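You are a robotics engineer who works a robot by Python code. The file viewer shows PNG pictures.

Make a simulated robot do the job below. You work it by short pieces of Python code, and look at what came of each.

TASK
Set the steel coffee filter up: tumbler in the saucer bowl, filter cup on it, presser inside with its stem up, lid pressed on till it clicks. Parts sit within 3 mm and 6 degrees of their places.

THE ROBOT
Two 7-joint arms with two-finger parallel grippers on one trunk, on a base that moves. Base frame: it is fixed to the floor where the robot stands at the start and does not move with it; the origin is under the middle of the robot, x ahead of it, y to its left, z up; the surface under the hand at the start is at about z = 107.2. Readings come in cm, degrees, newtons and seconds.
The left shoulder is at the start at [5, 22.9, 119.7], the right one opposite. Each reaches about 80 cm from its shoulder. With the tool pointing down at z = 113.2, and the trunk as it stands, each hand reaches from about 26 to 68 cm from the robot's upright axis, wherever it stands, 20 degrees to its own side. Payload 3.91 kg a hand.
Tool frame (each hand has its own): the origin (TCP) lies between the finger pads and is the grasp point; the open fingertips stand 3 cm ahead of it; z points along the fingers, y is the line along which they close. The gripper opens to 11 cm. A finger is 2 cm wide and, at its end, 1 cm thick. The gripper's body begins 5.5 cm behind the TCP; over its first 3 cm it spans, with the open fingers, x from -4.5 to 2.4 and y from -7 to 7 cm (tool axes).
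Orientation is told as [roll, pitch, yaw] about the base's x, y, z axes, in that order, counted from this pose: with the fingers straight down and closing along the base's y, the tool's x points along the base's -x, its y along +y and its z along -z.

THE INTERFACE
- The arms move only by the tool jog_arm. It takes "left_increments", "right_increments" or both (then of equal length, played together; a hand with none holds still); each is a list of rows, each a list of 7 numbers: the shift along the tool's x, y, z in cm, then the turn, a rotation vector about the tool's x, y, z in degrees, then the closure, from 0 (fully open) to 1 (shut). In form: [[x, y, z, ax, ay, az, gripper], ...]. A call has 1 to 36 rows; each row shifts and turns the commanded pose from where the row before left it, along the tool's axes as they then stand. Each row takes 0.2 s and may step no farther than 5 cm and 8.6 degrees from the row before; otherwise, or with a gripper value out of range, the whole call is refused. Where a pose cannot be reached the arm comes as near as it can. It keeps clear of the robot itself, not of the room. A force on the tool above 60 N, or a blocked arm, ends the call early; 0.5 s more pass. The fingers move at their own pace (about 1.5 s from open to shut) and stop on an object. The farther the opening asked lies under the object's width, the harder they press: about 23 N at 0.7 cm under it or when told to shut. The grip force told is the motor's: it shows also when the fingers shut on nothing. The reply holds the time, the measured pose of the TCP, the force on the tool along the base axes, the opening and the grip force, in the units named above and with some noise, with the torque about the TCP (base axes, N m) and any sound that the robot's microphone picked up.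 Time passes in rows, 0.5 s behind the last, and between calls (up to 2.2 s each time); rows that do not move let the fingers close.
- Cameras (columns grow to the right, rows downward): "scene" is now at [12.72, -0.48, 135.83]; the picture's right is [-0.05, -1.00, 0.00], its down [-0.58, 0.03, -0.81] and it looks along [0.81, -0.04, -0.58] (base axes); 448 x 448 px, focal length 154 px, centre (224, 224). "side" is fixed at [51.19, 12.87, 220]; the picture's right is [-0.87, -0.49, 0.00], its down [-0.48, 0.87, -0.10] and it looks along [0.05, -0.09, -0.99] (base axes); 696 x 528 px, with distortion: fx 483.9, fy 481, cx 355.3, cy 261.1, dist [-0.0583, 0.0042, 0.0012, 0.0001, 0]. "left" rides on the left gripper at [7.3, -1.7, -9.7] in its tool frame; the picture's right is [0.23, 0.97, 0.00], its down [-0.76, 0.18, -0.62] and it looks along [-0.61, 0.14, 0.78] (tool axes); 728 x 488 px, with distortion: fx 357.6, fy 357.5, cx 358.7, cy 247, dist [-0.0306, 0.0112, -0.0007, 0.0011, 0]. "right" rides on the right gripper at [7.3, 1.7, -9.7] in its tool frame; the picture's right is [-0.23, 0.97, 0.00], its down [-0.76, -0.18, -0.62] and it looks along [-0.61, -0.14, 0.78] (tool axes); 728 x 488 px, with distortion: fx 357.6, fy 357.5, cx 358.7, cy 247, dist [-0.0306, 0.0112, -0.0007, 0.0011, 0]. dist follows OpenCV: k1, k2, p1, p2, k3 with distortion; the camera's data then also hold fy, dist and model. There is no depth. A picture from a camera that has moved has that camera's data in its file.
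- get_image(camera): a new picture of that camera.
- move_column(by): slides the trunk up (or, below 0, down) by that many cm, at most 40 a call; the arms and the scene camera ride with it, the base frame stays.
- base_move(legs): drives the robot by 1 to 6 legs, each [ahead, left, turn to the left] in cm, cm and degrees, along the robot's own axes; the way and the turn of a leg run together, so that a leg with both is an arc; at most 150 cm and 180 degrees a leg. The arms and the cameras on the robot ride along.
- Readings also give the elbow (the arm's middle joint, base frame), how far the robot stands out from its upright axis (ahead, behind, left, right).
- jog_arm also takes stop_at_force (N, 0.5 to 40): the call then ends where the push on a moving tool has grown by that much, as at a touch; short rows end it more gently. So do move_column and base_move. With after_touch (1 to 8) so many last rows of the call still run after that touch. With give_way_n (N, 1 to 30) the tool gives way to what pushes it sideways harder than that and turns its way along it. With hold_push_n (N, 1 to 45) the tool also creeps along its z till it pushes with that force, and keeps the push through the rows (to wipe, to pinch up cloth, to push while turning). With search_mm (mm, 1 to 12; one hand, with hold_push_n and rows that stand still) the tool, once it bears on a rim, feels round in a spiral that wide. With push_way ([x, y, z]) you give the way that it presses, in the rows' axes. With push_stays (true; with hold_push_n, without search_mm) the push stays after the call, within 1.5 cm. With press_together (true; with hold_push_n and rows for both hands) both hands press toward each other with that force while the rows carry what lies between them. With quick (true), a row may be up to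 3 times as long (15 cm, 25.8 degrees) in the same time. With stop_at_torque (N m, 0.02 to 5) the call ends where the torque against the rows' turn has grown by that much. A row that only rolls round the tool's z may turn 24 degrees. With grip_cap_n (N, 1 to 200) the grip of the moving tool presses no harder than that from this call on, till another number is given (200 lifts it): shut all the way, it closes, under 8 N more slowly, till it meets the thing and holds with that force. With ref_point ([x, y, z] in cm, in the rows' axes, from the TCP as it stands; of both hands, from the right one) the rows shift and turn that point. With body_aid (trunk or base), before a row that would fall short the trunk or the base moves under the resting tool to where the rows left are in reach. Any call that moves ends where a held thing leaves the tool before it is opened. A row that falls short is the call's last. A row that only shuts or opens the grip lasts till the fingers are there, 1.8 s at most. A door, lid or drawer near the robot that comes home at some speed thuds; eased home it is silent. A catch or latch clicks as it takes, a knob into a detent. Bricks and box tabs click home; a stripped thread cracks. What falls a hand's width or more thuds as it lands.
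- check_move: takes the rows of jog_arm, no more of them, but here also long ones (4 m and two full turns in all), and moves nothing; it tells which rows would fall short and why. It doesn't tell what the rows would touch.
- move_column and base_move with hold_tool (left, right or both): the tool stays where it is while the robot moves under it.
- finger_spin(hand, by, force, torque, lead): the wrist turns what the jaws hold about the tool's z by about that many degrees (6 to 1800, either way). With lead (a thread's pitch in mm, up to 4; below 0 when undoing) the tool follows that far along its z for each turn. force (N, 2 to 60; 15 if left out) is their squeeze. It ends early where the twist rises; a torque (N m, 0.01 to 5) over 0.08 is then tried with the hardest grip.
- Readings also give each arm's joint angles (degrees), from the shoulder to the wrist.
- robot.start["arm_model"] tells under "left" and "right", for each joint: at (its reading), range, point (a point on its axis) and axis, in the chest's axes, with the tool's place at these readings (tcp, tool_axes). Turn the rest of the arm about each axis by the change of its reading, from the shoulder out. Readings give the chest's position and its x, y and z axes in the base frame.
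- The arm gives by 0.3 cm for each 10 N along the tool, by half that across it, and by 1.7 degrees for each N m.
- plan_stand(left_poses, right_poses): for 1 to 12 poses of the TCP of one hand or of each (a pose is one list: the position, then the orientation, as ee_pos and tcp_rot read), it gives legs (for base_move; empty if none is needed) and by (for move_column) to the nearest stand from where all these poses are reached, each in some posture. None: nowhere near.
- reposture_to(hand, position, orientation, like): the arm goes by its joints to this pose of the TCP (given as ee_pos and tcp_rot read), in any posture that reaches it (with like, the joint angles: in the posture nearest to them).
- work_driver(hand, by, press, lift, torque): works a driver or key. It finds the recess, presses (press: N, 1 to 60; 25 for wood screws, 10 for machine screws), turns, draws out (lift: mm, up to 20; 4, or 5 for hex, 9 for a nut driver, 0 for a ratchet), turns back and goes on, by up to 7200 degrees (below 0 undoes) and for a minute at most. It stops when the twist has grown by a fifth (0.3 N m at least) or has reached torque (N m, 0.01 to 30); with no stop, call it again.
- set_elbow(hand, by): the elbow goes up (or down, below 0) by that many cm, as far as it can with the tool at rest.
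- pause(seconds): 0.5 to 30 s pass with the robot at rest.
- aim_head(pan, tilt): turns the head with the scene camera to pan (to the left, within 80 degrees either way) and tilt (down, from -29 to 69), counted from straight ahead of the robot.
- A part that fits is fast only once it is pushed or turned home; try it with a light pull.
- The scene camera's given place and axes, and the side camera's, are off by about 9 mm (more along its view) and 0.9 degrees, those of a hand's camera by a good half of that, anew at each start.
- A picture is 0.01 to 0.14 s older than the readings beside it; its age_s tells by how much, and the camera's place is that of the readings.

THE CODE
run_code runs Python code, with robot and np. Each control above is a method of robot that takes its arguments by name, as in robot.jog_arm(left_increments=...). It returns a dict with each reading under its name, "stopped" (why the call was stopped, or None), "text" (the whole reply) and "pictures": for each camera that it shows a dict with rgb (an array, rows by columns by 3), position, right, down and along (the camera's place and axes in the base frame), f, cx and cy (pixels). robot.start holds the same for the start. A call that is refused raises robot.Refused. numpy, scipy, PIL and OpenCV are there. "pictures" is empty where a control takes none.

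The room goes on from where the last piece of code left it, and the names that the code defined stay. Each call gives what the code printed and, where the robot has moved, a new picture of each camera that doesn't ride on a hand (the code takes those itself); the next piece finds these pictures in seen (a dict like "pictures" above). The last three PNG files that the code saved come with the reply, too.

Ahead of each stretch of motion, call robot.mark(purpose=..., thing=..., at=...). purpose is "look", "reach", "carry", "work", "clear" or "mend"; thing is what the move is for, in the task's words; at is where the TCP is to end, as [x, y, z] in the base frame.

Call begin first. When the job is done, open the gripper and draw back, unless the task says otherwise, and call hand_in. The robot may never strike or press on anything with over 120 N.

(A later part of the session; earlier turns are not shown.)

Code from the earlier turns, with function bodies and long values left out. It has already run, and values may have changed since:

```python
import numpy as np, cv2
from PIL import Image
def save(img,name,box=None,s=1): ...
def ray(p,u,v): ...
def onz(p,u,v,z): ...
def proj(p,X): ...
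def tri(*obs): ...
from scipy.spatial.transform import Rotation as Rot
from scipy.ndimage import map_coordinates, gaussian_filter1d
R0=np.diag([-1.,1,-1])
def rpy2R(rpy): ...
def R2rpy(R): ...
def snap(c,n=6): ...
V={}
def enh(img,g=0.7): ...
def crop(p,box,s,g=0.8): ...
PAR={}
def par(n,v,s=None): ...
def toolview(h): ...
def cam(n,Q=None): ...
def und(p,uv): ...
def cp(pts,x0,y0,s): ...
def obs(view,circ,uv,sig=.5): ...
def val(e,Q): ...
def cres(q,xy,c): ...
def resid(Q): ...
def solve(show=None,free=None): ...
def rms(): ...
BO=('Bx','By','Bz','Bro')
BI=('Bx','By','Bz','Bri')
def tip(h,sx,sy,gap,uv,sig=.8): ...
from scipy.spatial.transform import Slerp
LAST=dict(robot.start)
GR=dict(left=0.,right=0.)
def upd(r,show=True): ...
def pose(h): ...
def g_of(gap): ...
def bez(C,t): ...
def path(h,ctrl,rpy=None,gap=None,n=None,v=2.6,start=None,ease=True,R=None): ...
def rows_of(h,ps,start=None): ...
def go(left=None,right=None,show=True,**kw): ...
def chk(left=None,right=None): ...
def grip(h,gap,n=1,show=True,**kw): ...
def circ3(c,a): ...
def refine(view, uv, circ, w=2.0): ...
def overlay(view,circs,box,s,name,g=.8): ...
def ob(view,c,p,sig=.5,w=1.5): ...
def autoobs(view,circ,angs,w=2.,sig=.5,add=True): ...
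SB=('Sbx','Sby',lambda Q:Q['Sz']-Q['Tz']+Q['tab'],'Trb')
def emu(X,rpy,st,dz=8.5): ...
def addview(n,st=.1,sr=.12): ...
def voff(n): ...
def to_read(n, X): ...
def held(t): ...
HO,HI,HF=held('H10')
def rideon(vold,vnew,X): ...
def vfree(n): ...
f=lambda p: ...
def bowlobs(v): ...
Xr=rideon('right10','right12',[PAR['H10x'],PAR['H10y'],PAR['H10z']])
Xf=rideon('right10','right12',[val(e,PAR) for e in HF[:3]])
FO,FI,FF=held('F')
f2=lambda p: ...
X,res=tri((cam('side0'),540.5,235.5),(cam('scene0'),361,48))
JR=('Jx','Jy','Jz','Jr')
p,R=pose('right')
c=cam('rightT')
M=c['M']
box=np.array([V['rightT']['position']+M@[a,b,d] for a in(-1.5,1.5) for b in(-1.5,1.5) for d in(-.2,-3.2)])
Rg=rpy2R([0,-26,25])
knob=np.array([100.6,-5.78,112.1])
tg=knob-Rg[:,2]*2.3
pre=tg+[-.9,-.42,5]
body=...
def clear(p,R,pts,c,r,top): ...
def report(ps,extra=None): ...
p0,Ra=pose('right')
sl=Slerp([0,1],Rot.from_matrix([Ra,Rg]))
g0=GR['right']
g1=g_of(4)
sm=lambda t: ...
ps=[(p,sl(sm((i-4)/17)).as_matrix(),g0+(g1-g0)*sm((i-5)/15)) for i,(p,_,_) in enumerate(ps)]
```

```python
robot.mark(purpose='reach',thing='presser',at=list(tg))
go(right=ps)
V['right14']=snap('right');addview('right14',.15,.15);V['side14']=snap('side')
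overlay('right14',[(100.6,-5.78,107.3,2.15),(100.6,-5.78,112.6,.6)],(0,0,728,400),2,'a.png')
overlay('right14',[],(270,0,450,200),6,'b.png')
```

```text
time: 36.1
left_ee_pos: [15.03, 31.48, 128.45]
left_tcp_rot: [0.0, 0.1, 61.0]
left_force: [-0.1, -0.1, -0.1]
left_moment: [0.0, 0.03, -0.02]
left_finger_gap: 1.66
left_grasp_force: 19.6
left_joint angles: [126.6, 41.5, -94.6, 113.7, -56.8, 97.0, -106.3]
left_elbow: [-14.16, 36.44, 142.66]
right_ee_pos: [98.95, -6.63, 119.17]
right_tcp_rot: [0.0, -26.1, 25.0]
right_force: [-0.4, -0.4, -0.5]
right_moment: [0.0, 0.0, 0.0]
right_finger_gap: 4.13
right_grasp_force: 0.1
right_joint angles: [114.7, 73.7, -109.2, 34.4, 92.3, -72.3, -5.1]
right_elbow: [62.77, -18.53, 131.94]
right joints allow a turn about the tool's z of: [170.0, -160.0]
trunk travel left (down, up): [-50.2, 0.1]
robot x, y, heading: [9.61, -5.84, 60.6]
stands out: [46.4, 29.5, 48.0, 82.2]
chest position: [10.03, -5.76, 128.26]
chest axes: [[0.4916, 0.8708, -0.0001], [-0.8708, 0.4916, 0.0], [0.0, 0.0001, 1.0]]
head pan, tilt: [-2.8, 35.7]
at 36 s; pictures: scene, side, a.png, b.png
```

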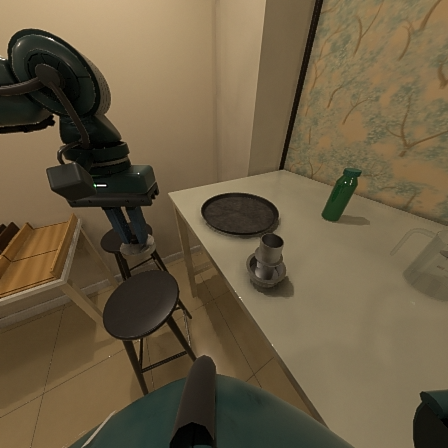

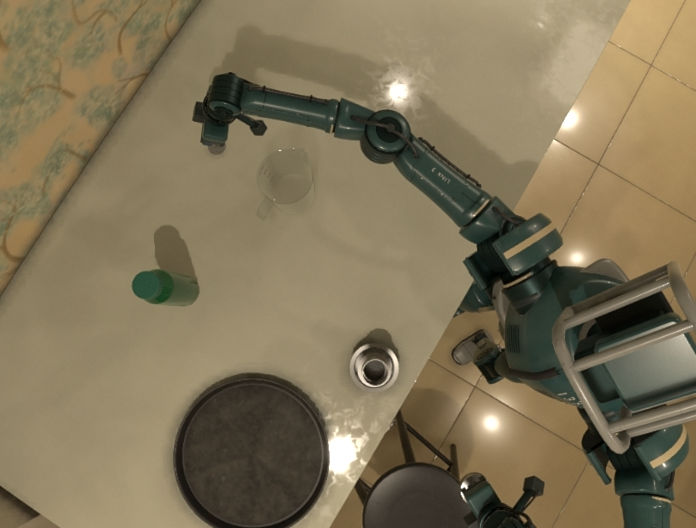

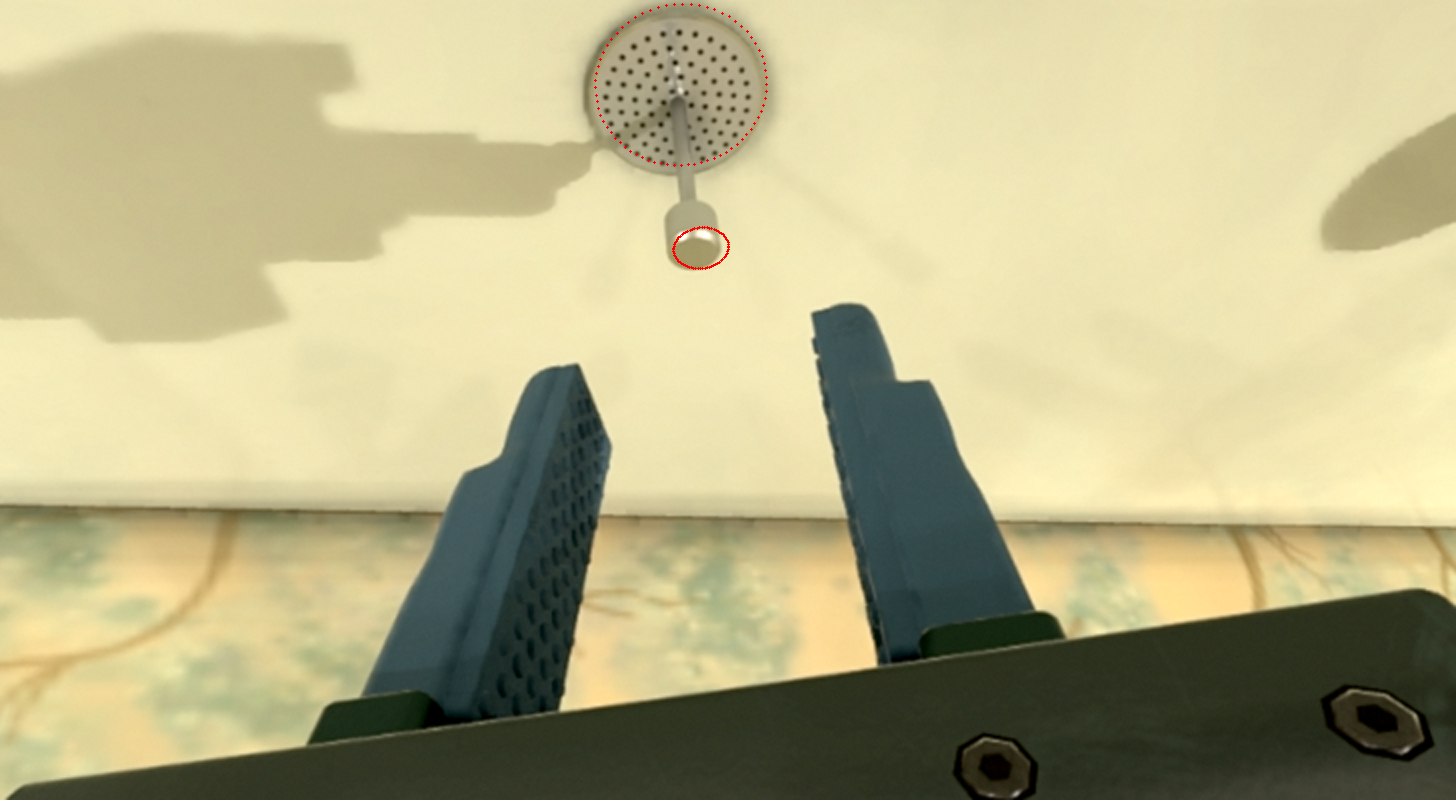

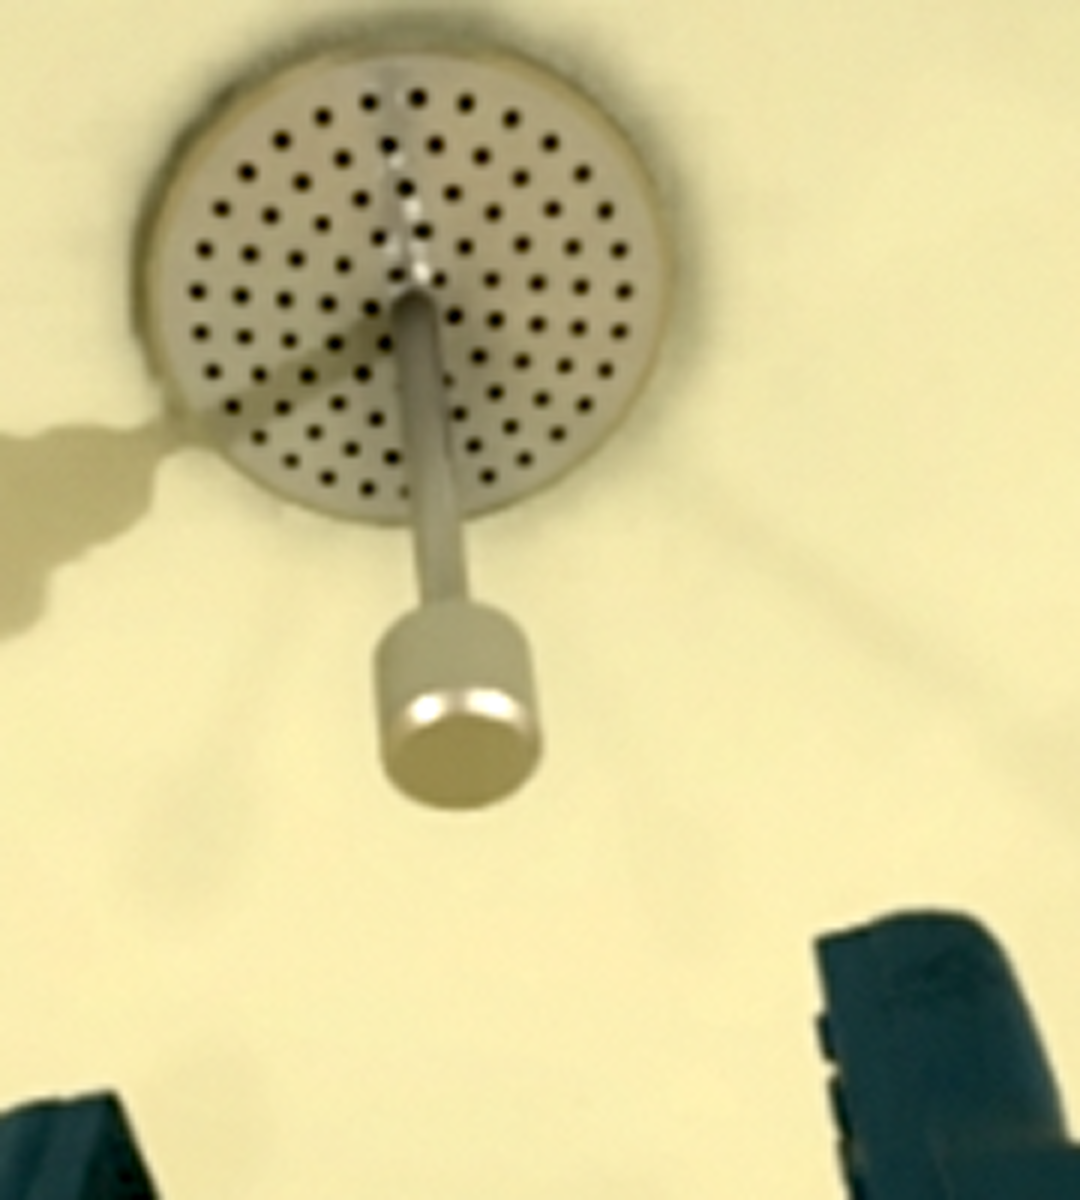

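```python
for n,v,s in [('Px',100.8,1),('Py',-5.8,1),('Ph',.3,.15),('Pr',2.2,.3),('Prh',1.8,.5),('Pk0',4.3,1),('Pk1',5.2,1),('Pk2',5.4,1),('Pkr',.6,.2),('Pkr2',.47,.2)]: par(n,v,s)
Z=lambda k:(lambda Q:Q['tab']+Q[k])
PB=('Px','Py','tab','Pr');PT=('Px','Py',Z('Ph'),'Pr');PH=('Px','Py',Z('Ph'),'Prh');PK0=('Px','Py',Z('Pk0'),'Pkr');PK1=('Px','Py',Z('Pk1'),'Pkr');PK2=('Px','Py',Z('Pk2'),'Pkr2')
f=lambda p:cp(p,270,0,6)
obs('right14',PH,f([(417,97),(466,103),(511,118),(550,142),(582,173),(605,209),(619,249),(624,291),(619,331),(605,370),(584,404),(557,434),(524,459),(487,477),(367,488),(327,477),(291,460),(259,437),(232,407),(212,372),(200,332),(197,291),(205,248),(221,209),(247,172),(282,140),(323,117),(369,102)]),.3)
obs('right14',PB,f([(215,112),(300,58),(410,37),(520,55),(610,110)]),.7)
obs('right14',PT,f([(147,285),(270,491),(340,520),(400,527),(500,508),(580,460),(640,392),(673,290)]),.6)
ob('right14',PK0,f([(374,660),(385,628),(408,607),(485,605),(515,623),(529,650)]),.5,1)
ob('right14',PK1,f([(383,765),(402,794),(460,810),(515,792),(541,750)]),.7,1)
obs('right14',PK2,f([(402,755),(425,724),(462,713),(505,722),(527,752),(460,809)]),.7)
f=lambda p:cp(p,190,115,9)
obs('side13',PT,f([(162,282),(186,338),(243,361),(300,338),(325,282),(301,226),(245,203)]),.4)
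obs('side13',PK1,f([(163,210),(170,195),(186,188)]),.5)
solve(show=['tab','P','F','B','S','Cz','right_'])
print(voff('right14'))
overlay('right14',[PB,PT,PH,PK0,PK1,PK2],(280,0,400,150),7,'a.png')
```

```text
cost 213.0 901
right_t0=0.25±0.03, right_r0=-0.45±0.14, right_t1=-0.13±0.05, right_r1=-0.04±0.13, right_t2=1.36±0.09, right_r2=0.15±0.09, tab=107.13±0.09, Bx=42.12±0.06, By=21.63±0.05, Bz=110.89±0.10, Bro=5.42±0.02, Bri=4.49±0.01, Brf=4.24±0.03, Cz=113.23±0.11, Czf=107.99±0.13, Sx=42.11±0.06, Sy=21.65±0.05, Sz=114.86±0.10, Sbx=42.11±0.07, Sby=21.68±0.06, Fx=42.16±0.07, Fy=21.59±0.07, Fz=120.30±0.11, Ffx=42.17±0.07, Ffy=21.66±0.06, Px=100.87±0.16, Py=-5.82±0.11, Ph=0.15±0.04, Pr=2.22±0.02, Prh=1.82±0.02, Pk0=4.28±0.06, Pk1=5.20±0.06, Pk2=5.30±0.06, Pkr=0.60±0.02, Pkr2=0.48±0.02
(array([-0.11112426,  0.03206288,  0.0143131 ]), array([-0.07847811, -0.03930818,  0.01256748]))
at 36 s; pictures: a.png
```

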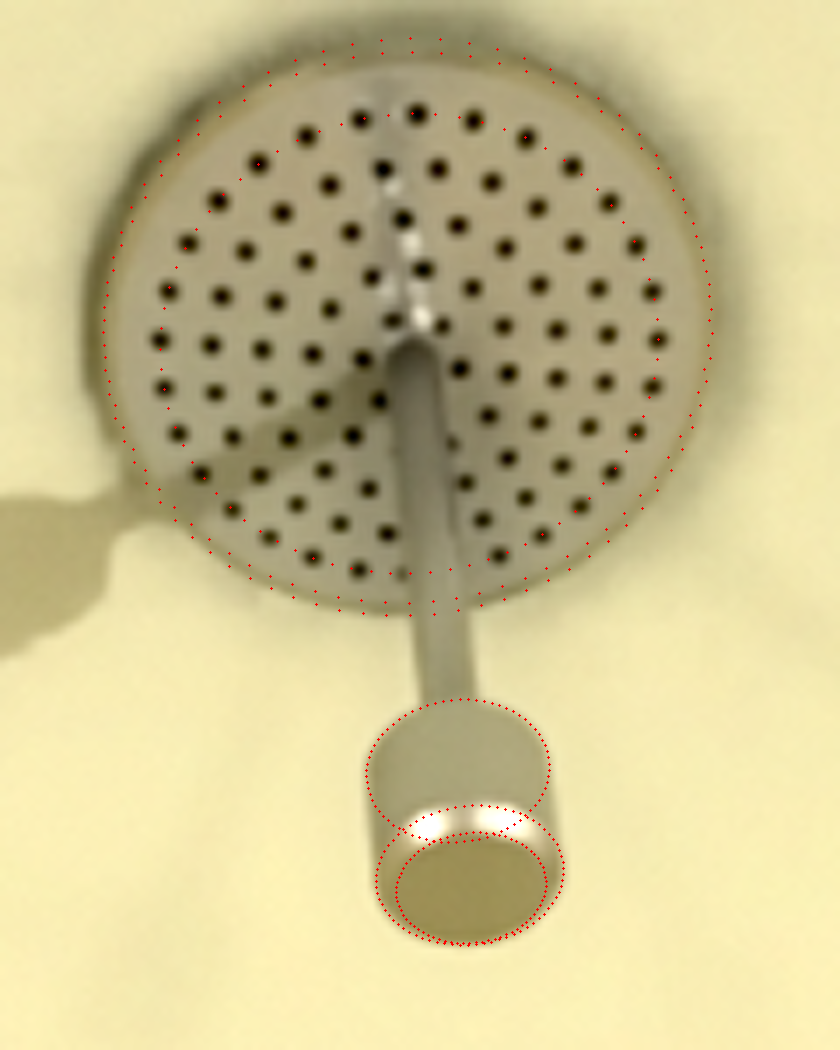

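```python
c=cam('rightT')
def onx(u,v,x):
    o,r=ray(c,u,v);return o+r*(x-o[0])/r[0]
for x in (.97,.7):
    print(x,[np.round(onx(*q,x)[1:],2).tolist() for q in cp([(811,313),(850,302),(872,310),(886,345),(896,380),(930,380),(960,455),(1030,610)],0,0,2)])
    print(x,[np.round(onx(*q,x)[1:],2).tolist() for q in cp([(578,364),(550,366),(530,378),(513,420),(501,457),(464,473),(430,560),(365,693)],0,0,2)])
Image.fromarray(np.hstack([crop(V['right1'],(295,85,410,175),7,.5),crop(V['right13'],(295,150,410,240),7,.6)])).save('a.png')
V['scene14']=snap('scene');
Image.fromarray(np.hstack([crop(V['side14'],(345,335,405,395),12,.6),crop(V['scene14'],(240,230,300,290),12,.7)])).save('b.png')
Image.fromarray(crop(V['scene0'],(250,110,370,190),10,.5)).save('c.png')
```

```text
0.97 [[2.12, 2.95], [2.81, 3.05], [3.11, 2.58], [3.11, 1.33], [3.06, 0.29], [3.49, 0.12], [3.45, -1.64], [3.45, -4.1]]
0.97 [[-2.12, 2.93], [-2.69, 3.1], [-3.02, 2.79], [-3.02, 1.41], [-2.96, 0.35], [-3.52, 0.11], [-3.43, -1.81], [-3.52, -3.88]]
0.7 [[2.14, 3.51], [2.86, 3.61], [3.17, 3.12], [3.17, 1.81], [3.12, 0.72], [3.58, 0.54], [3.53, -1.3], [3.53, -3.88]]
0.7 [[-2.31, 3.49], [-2.91, 3.67], [-3.25, 3.35], [-3.25, 1.89], [-3.19, 0.78], [-3.77, 0.53], [-3.69, -1.48], [-3.78, -3.65]]
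at 36 s; pictures: a.png, b.png, c.png
```

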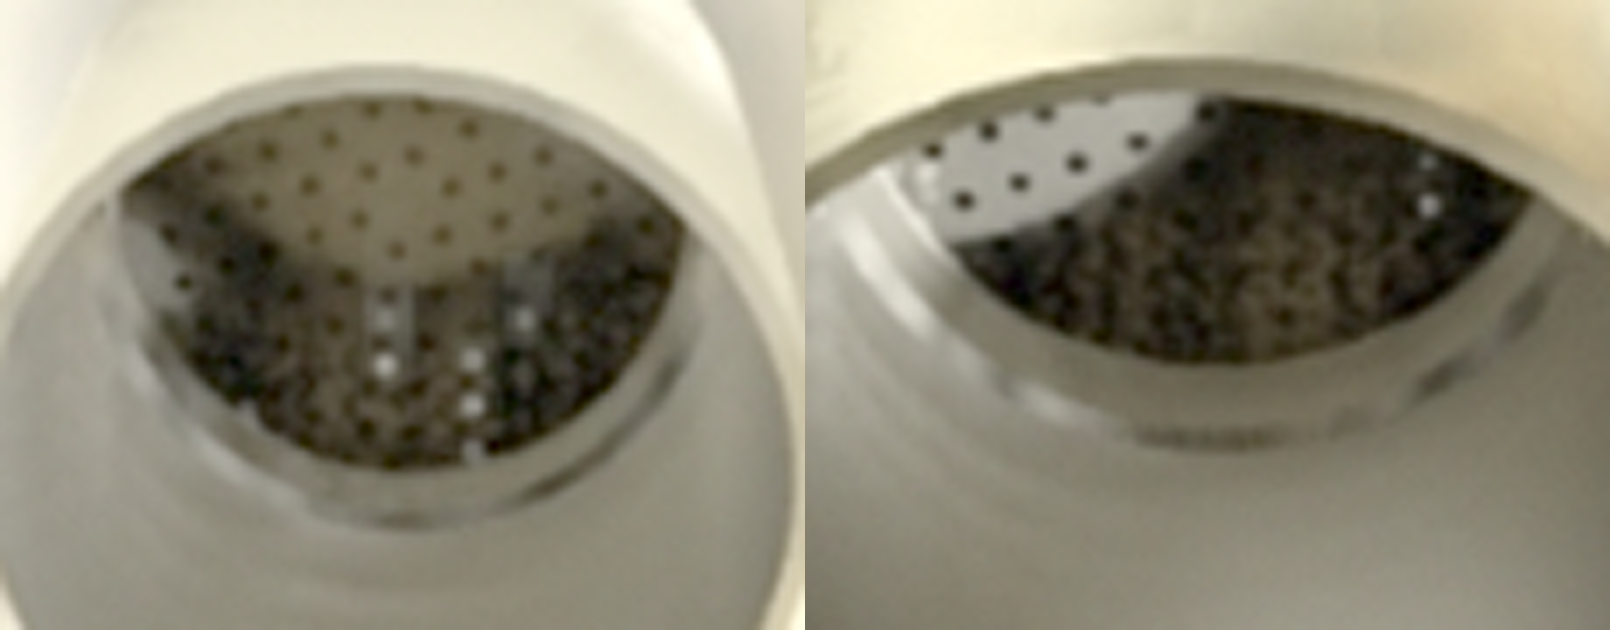

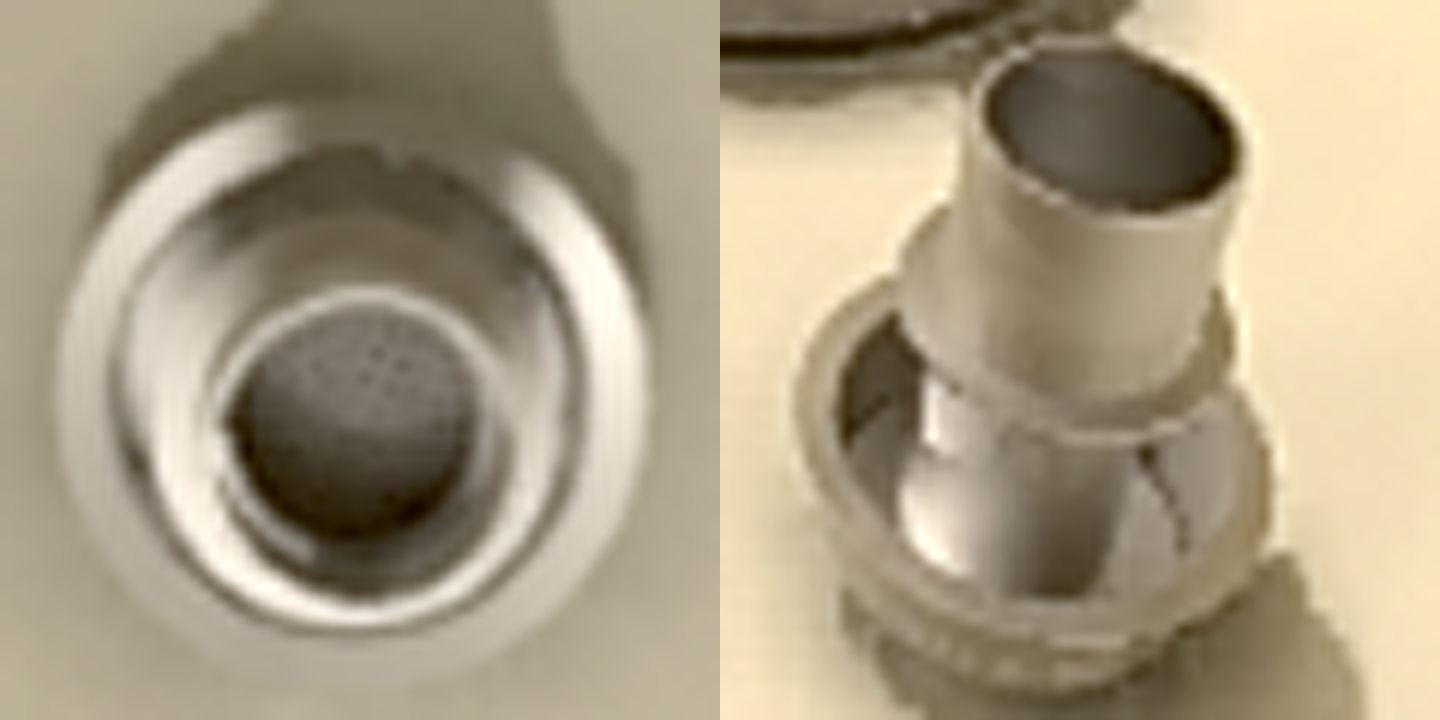

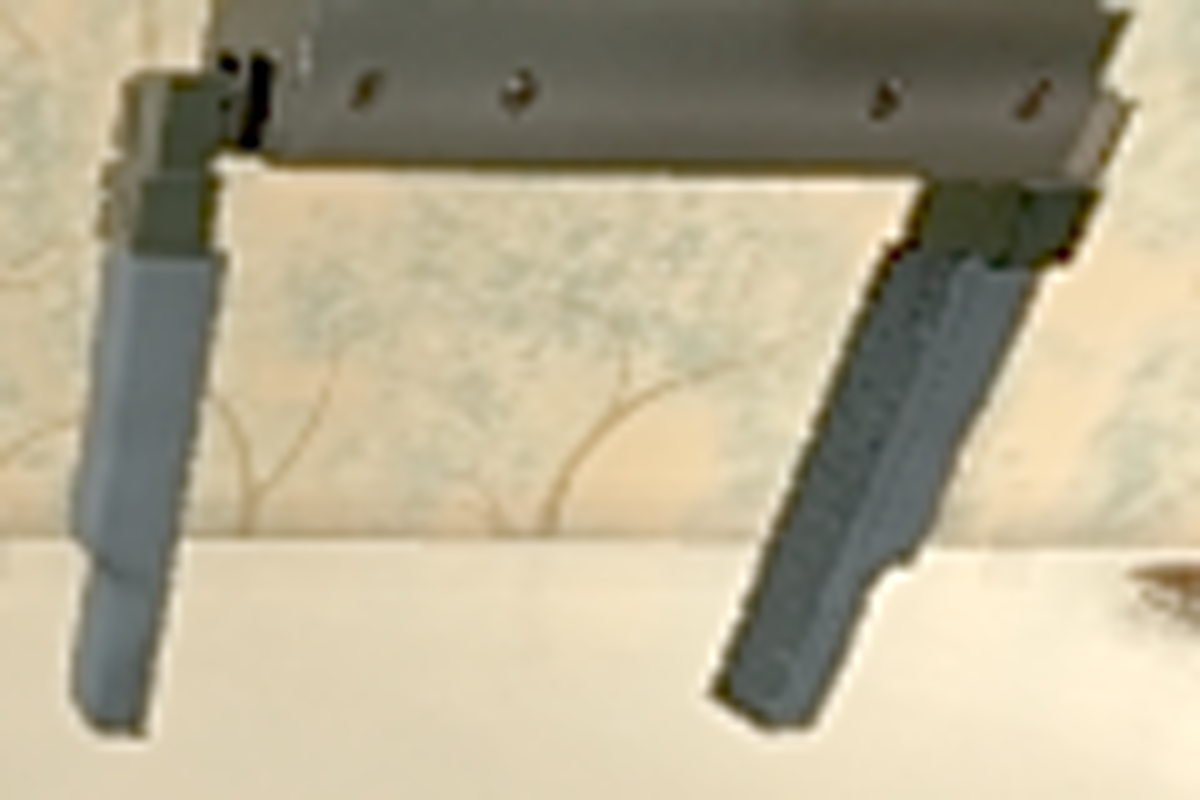

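```python
def toolpose(n):
    a=cam(n);t=cam(V[n]['cam']+'T');R=a['M']@t['M'].T;return a['position']-R@t['position'],R
p,R=toolpose('right10');cup_t=R.T@(np.array([PAR['H10x'],PAR['H10y'],PAR['H10z']])-p);print('cup in tool',cup_t)
K=np.array([PAR['Px'],PAR['Py'],PAR['tab']+4.75])
pt,Rt=toolpose('right14');d=K-Rt@np.array([.2,cup_t[1],2.42])-pt;print(pt,d)
p0,R=pose('right')
ps=path('right',[p0+d*[1,1,.35],p0+d],gap=2.6,n=7);report(ps[-2:]);chk(right=ps)
robot.mark(purpose='reach',thing='presser',at=list(p0+d))
go(right=ps,show=False);print(LAST['stopped'],pose('right')[0],LAST['right_tcp_rot'],LAST['right_elbow'],LAST['right_force'],LAST['right_finger_gap'])
V['right15']=snap('right');addview('right15',.15,.15)
overlay('right15',[PB,PT,PH,PK0,PK1,PK2],(270,10,440,240),5,'a.png')
```

```text
cup in tool [-0.09481908 -0.05754235  0.36644508]
[ 98.73154755  -6.73046794 119.32852828] [ 1.32371596  0.59723235 -5.18818191]
[100.3  -6.  114.3] [ -0. -26.  25.] 2.7 jug 2.5 bottle 25.4
[100.3  -6.  114. ] [ -0. -26.  25.] 2.6 jug 2.5 bottle 25.4
every row is in reach
None [100.12  -6.01 113.96] [0.1, -26.1, 25.2] [63.31, -16.36, 130.03] [-0.4, 0.2, -0.3] 2.54
at 38 s; pictures: scene, side, a.png
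```

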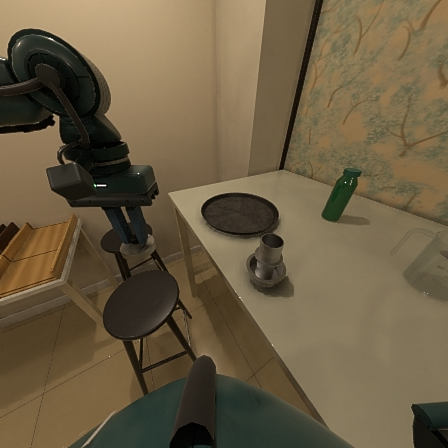

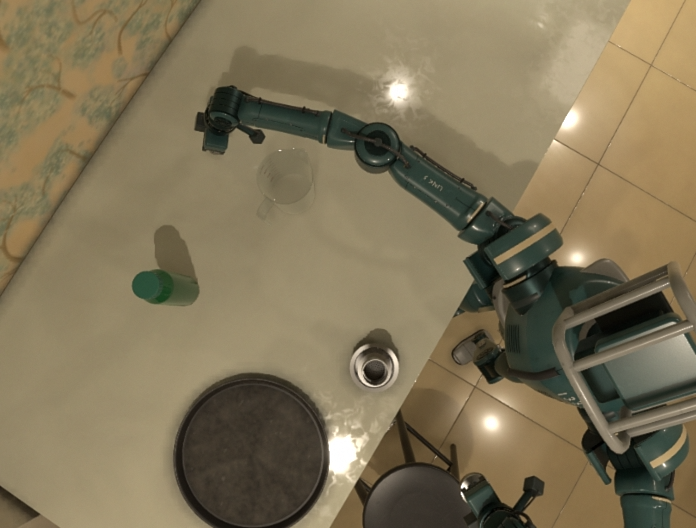

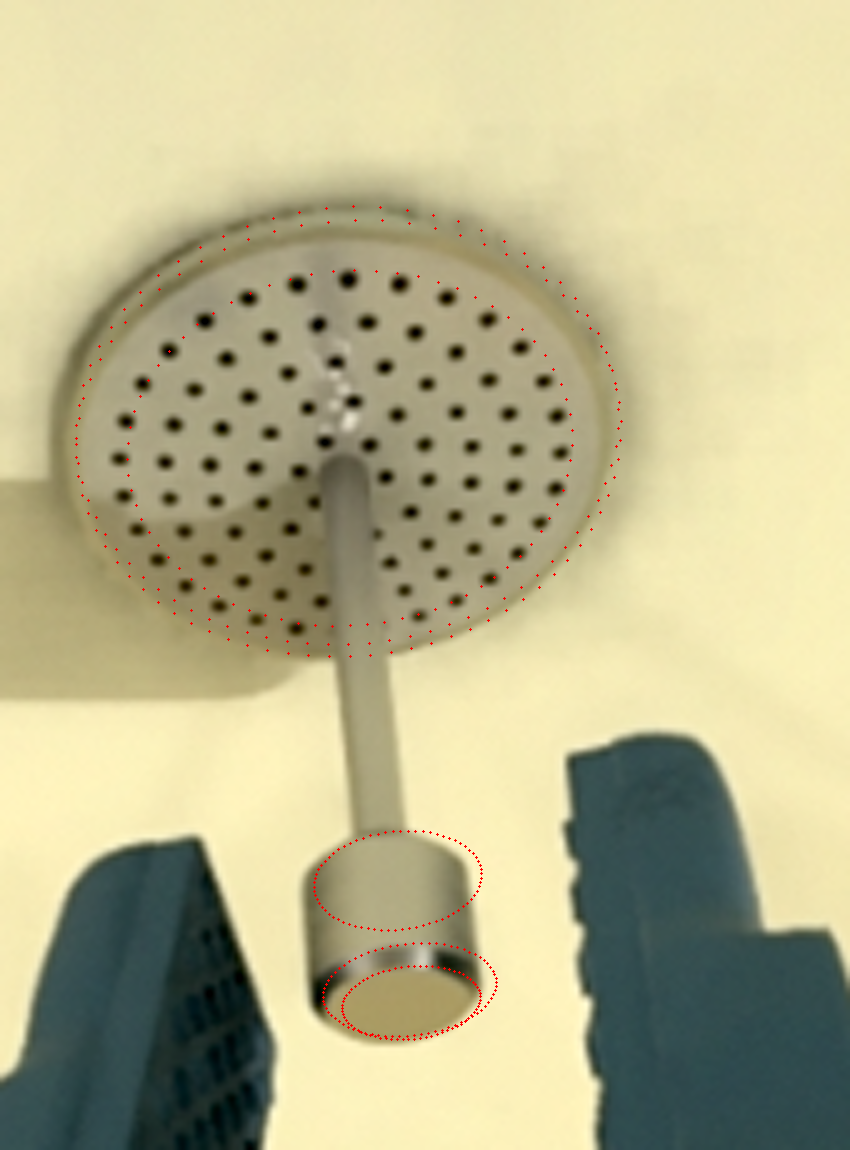

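```python
f=lambda p:cp(p,270,10,5)
from scipy.ndimage import gaussian_filter
def darkspots(view,uv,w=2.):
    g=gaussian_filter(V[view]['img'].mean(2),.8)-gaussian_filter(V[view]['img'].mean(2),2.5);out=[]
    s=np.arange(-w,w+.01,.1);U,W=np.meshgrid(s,s)
    for u,v in uv:
        a=map_coordinates(g,[v+W,u+U],order=3);j=np.unravel_index(np.argmin(a),a.shape);out.append([u+U[j],v+W[j]])
    return np.array(out)
holes15=darkspots('right15',f([(348,280),(399,284),(447,298),(488,319),(521,347),(544,381),(557,416),(560,453),(555,488),(540,523),(518,553),(489,579),(456,601),(419,616),(296,628),(256,620),(219,606),(185,586),(158,560),(137,530),(123,496),(120,459),(126,421),(143,384),(169,350),(205,321),(248,298),(298,285)]),1)
obs('right15',PH,holes15,.25)
obs('right15',PB,f([(150,285),(240,230),(345,210),(450,228)]),.7)
obs('right15',PT,f([(65,450),(612,430),(585,530),(520,600),(430,648),(300,660)]),.7)
ob('right15',PK0,f([(304,885),(318,860),(345,841),(415,836),(445,848),(465,870)]),.5,1)
ob('right15',PK1,f([(312,1003),(330,1029),(390,1045),(455,1025),(483,990)]),.6,1)
obs('right15',PK2,f([(329,1008),(355,980),(405,968),(450,977),(469,1000),(400,1044)]),.7)
tip('right',1,-1,2.54,f([(199,835)])[0]);tip('right',-1,-1,2.54,f([(277,1047)])[0]);tip('right',1,1,2.54,f([(565,755)])[0])
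solve(show=['tab','P','right_','f'])
K=np.array([PAR['Px'],PAR['Py'],PAR['tab']+(PAR['Pk0']+PAR['Pk1'])/2])
pt,Rt=toolpose('right15');print('knob in tool',Rt.T@(K-pt),voff('right15'))
overlay('right15',[PB,PT,PH,PK0,PK1,PK2],(270,10,440,240),5,'a.png')
```

```text
cost 219.9 968
right_t0=0.26±0.03, right_r0=-0.43±0.12, right_t1=-0.12±0.04, right_r1=-0.07±0.12, right_t2=1.33±0.07, right_r2=0.13±0.08, tab=107.15±0.08, fw=0.97±0.01, fz=3.00±0.05, fy=0.06±0.02, Px=100.87±0.13, Py=-5.85±0.09, Ph=0.16±0.02, Pr=2.22±0.02, Prh=1.81±0.01, Pk0=4.26±0.04, Pk1=5.23±0.05, Pk2=5.31±0.05, Pkr=0.59±0.01, Pkr2=0.49±0.01
knob in tool [ 0.16101909 -0.10774228  2.37446094] (array([-0.05970867,  0.04974165,  0.04224278]), array([-0.07763678,  0.01700661,  0.01169173]))
at 38 s; pictures: a.png
```

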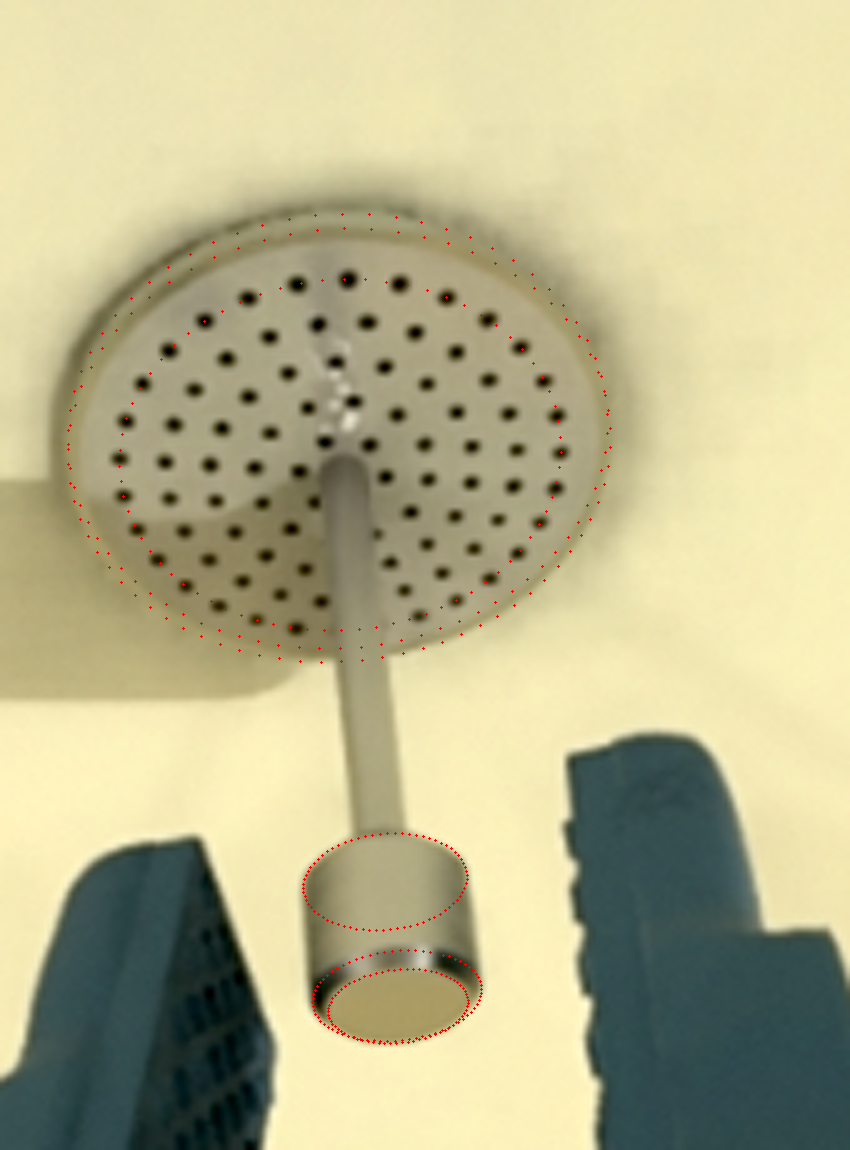

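```python
grip('right',.6,grip_cap_n=12)
V['right16']=snap('right');addview('right16',.15,.15)
for a,b in zip(vfree('right16'),vfree('right15')): PAR[a]=PAR[b]
overlay('right16',[PB,PT,PH,PK0,PK1,PK2],(270,10,440,240),5,'a.png')
```

```text
time: 39.2
left_ee_pos: [15.03, 31.47, 128.46]
left_tcp_rot: [0.0, 0.1, 61.0]
left_force: [0.9, 0.0, 0.3]
left_mean force: [-0.13, 0.21, -0.44]
left_moment: [0.02, 0.02, -0.02]
left_finger_gap: 1.66
left_grasp_force: 20.1
left_joint angles: [126.6, 41.5, -94.6, 113.7, -56.8, 97.0, -106.3]
left_elbow: [-14.16, 36.44, 142.66]
right_ee_pos: [100.12, -6.03, 113.97]
right_tcp_rot: [0.1, -26.1, 25.1]
right_force: [-0.4, 0.4, 0.5]
right_mean force: [0.06, 0.07, 0.23]
right_moment: [0.0, 0.01, -0.01]
right_finger_gap: 1.12
right_grasp_force: 10.5
right_joint angles: [102.3, 70.7, -106.4, 27.5, 100.1, -65.6, -9.2]
right_elbow: [63.31, -16.36, 130.03]
right joints allow a turn about the tool's z of: [180.0, -160.0]
trunk travel left (down, up): [-50.2, 0.1]
robot x, y, heading: [9.61, -5.84, 60.6]
stands out: [47.0, 29.5, 48.0, 83.0]
chest position: [10.03, -5.77, 128.26]
chest axes: [[0.4916, 0.8708, 0.0], [-0.8708, 0.4916, 0.0], [0.0, 0.0, 1.0]]
head pan, tilt: [-2.8, 35.7]
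at 39 s; pictures: scene, side, a.png
```

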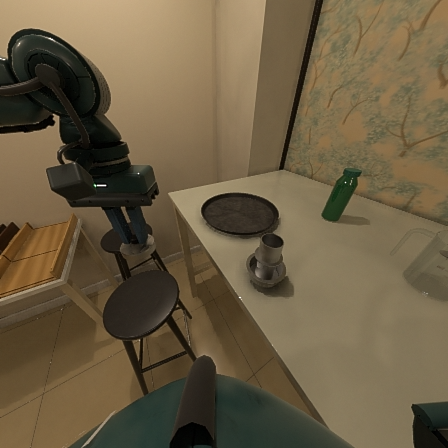

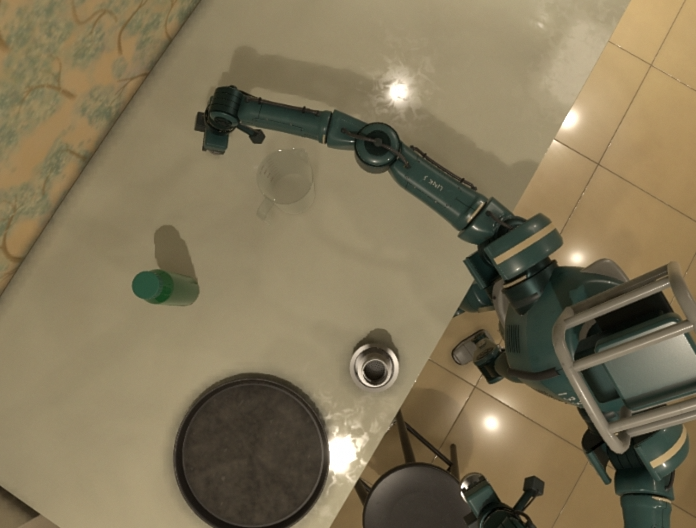

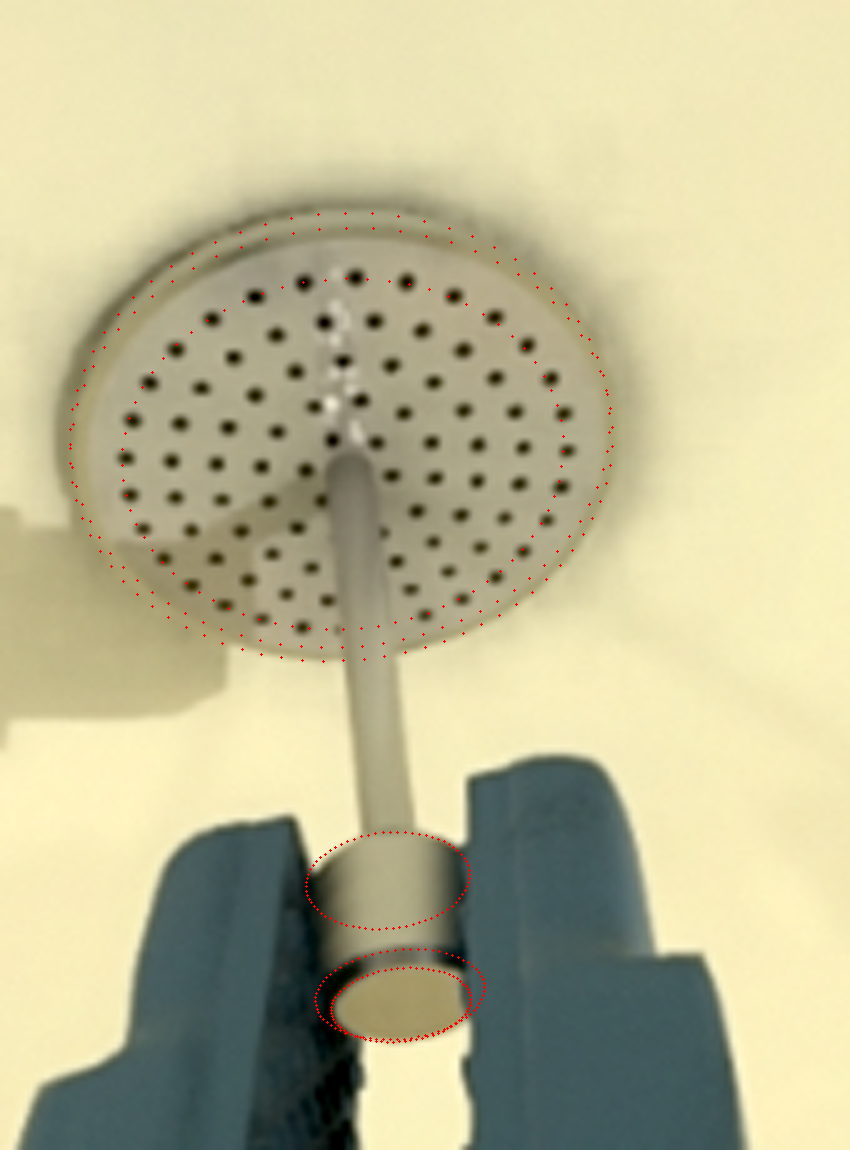

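```python
pt,Rt=toolpose('right16'); disc_t=Rt.T@(np.array([PAR['Px'],PAR['Py'],PAR['tab']])-pt)+[0,.05,0]; up_t=Rt.T@[0,0,1.]
ring=(circ3([PAR['Px'],PAR['Py'],PAR['tab'],2.25],np.linspace(0,6.28,12))-pt)@Rt
p0,Ra=pose('right'); Rz=Rot.from_euler('z',35,degrees=True).as_matrix(); Rb=Rz@Ra
F=np.array([PAR['Fx'],PAR['Fy']+.04,PAR['Fz']])
hov=F+[0,0,1.3]-Rz@Rt@disc_t; print(disc_t,hov)
ps=path('right',[p0+[0,0,10],[99,-5,132],[92,2,139],[82,13,134],[62,24,133],[*hov[:2],134],hov],n=27)
ps=[(p,Rot.from_euler('z',35*sm((i-6)/17),degrees=True).as_matrix()@Ra,g) for i,(p,_,g) in enumerate(ps)]
report(ps,ring)
print([round(clear(p,R,ring,F,2.8,120.35),1) for p,R,g in ps[-8:]])
r=chk(right=ps+[(hov-[0,0,7.5],Rb,GR['right'])])
pts=np.vstack([body,box,ring])
assert 'every row' in r['text'] and min(clear(p,R,pts,(78.3,-4.6),6.1,122) for p,R,g in ps)>2.2 and min(clear(p,R,pts,(78.3,3.5),2.5,122) for p,R,g in ps)>3
robot.mark(purpose='carry',thing='presser',at=list(hov-[0,0,7.2]))
go(right=ps)
V['right17']=snap('right');addview('right17',.15,.15);V['scene17']=snap('scene');V['side17']=snap('side')
overlay('right17',[FO,FI,FF,BO],(180,0,520,240),4,'a.png')
overlay('scene17',[FO,FF,BO],(230,190,330,300),9,'b.png')
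```

```text
[ 2.24334709 -0.04131429  6.6526624 ] [ 41.65545154  20.85998677 128.60075193]
[100.1  -6.  114.2] [  0. -26.  25.] 0.6 jug 2.4 bottle 25.4
[100.1  -6.  115. ] [  0. -26.  25.] 0.6 jug 2.3 bottle 25.3
[100.1  -6.  116.4] [  0. -26.  25.] 0.6 jug 2.3 bottle 25.3
[100.   -5.9 118.2] [  0. -26.  25.] 0.6 jug 2.9 bottle 25.2
[ 99.7  -5.7 120.5] [  0. -26.  25.] 0.6 jug 4.6 bottle 24.9
[ 99.2  -5.2 123.2] [  0. -26.  25.] 0.6 jug 6.5 bottle 24.2
[ 98.2  -4.2 126. ] [  0. -26.  25.] 0.6 jug 8.7 bottle 23.1
[ 96.6  -2.6 128.8] [  0. -26.  25.] 0.6 jug 10.9 bottle 21.6
[ 94.2  -0.5 131. ] [  0. -26.  26.] 0.6 jug 9.2 bottle 19.8
[ 91.3   2.  132.5] [  0. -26.  28.] 0.6 jug 8.0 bottle 17.8
[ 87.9   4.6 133.5] [  0. -26.  30.] 0.6 jug 7.4 bottle 15.3
[ 84.2   7.2 134. ] [  0. -26.  32.] 0.6 jug 6.0 bottle 13.6
[ 80.4   9.7 134.2] [  0. -26.  35.] 0.6 jug 5.9 bottle 13.4
[ 76.3  12.  134.3] [  0. -26.  38.] 0.6 jug 6.8 bottle 14.4
[ 72.2  14.1 134.1] [  0. -26.  41.] 0.6 jug 9.3 bottle 15.8
[ 68.1  15.9 133.9] [  0. -26.  44.] 0.6 jug 12.4 bottle 18.1
[ 64.   17.4 133.6] [  0. -26.  47.] 0.6 jug 15.4 bottle 20.6
[ 60.   18.7 133.3] [  0. -26.  50.] 0.6 jug 18.6 bottle 23.3
[ 56.3  19.6 133. ] [  0. -26.  53.] 0.6 jug 21.7 bottle 26.3
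[ 52.8  20.3 132.6] [  0. -26.  55.] 0.6 jug 24.6 bottle 29.3
[ 49.7  20.7 132.2] [  0. -26.  57.] 0.6 jug 27.2 bottle 31.9
[ 47.   21.  131.7] [  0. -26.  59.] 0.6 jug 29.5 bottle 34.1
[ 44.7  21.  131.1] [  0. -26.  60.] 0.6 jug 31.3 bottle 36.0
[ 43.   21.  130.4] [  0. -26.  60.] 0.6 jug 32.6 bottle 37.5
[ 42.   20.9 129.6] [  0. -26.  60.] 0.6 jug 33.1 bottle 38.4
[ 41.7  20.9 128.9] [  0. -26.  60.] 0.6 jug 33.1 bottle 38.6
[ 41.7  20.9 128.6] [  0. -26.  60.] 0.6 jug 33.1 bottle 38.6
[np.float64(8.3), np.float64(5.8), np.float64(4.4), np.float64(3.8), np.float64(3.1), np.float64(2.3), np.float64(1.6), np.float64(1.3)]
every row is in reach
time: 44.9
left_ee_pos: [15.03, 31.47, 128.46]
left_tcp_rot: [0.0, 0.1, 61.0]
left_force: [-0.6, -0.4, -0.7]
left_moment: [-0.02, 0.0, 0.01]
left_finger_gap: 1.66
left_grasp_force: 20.8
left_joint angles: [126.6, 41.5, -94.6, 113.8, -56.8, 96.9, -106.3]
left_elbow: [-14.16, 36.44, 142.66]
right_ee_pos: [41.6, 20.87, 128.42]
right_tcp_rot: [-0.1, -25.7, 59.7]
right_force: [-0.7, 0.5, -0.7]
right_moment: [0.0, -0.01, -0.04]
right_finger_gap: 1.12
right_grasp_force: 10.6
right_joint angles: [134.3, 43.9, -101.0, 124.2, 102.1, -84.7, 79.1]
right_elbow: [58.44, -7.63, 144.66]
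right joints allow a turn about the tool's z of: [90.0, -250.0]
trunk travel left (down, up): [-50.2, 0.1]
robot x, y, heading: [9.61, -5.84, 60.6]
stands out: [41.0, 29.5, 48.0, 49.3]
chest position: [10.03, -5.76, 128.28]
chest axes: [[0.4916, 0.8708, 0.0], [-0.8708, 0.4916, 0.0], [0.0, 0.0, 1.0]]
head pan, tilt: [-2.8, 35.7]
at 45 s; pictures: scene, side, a.png, b.png
```

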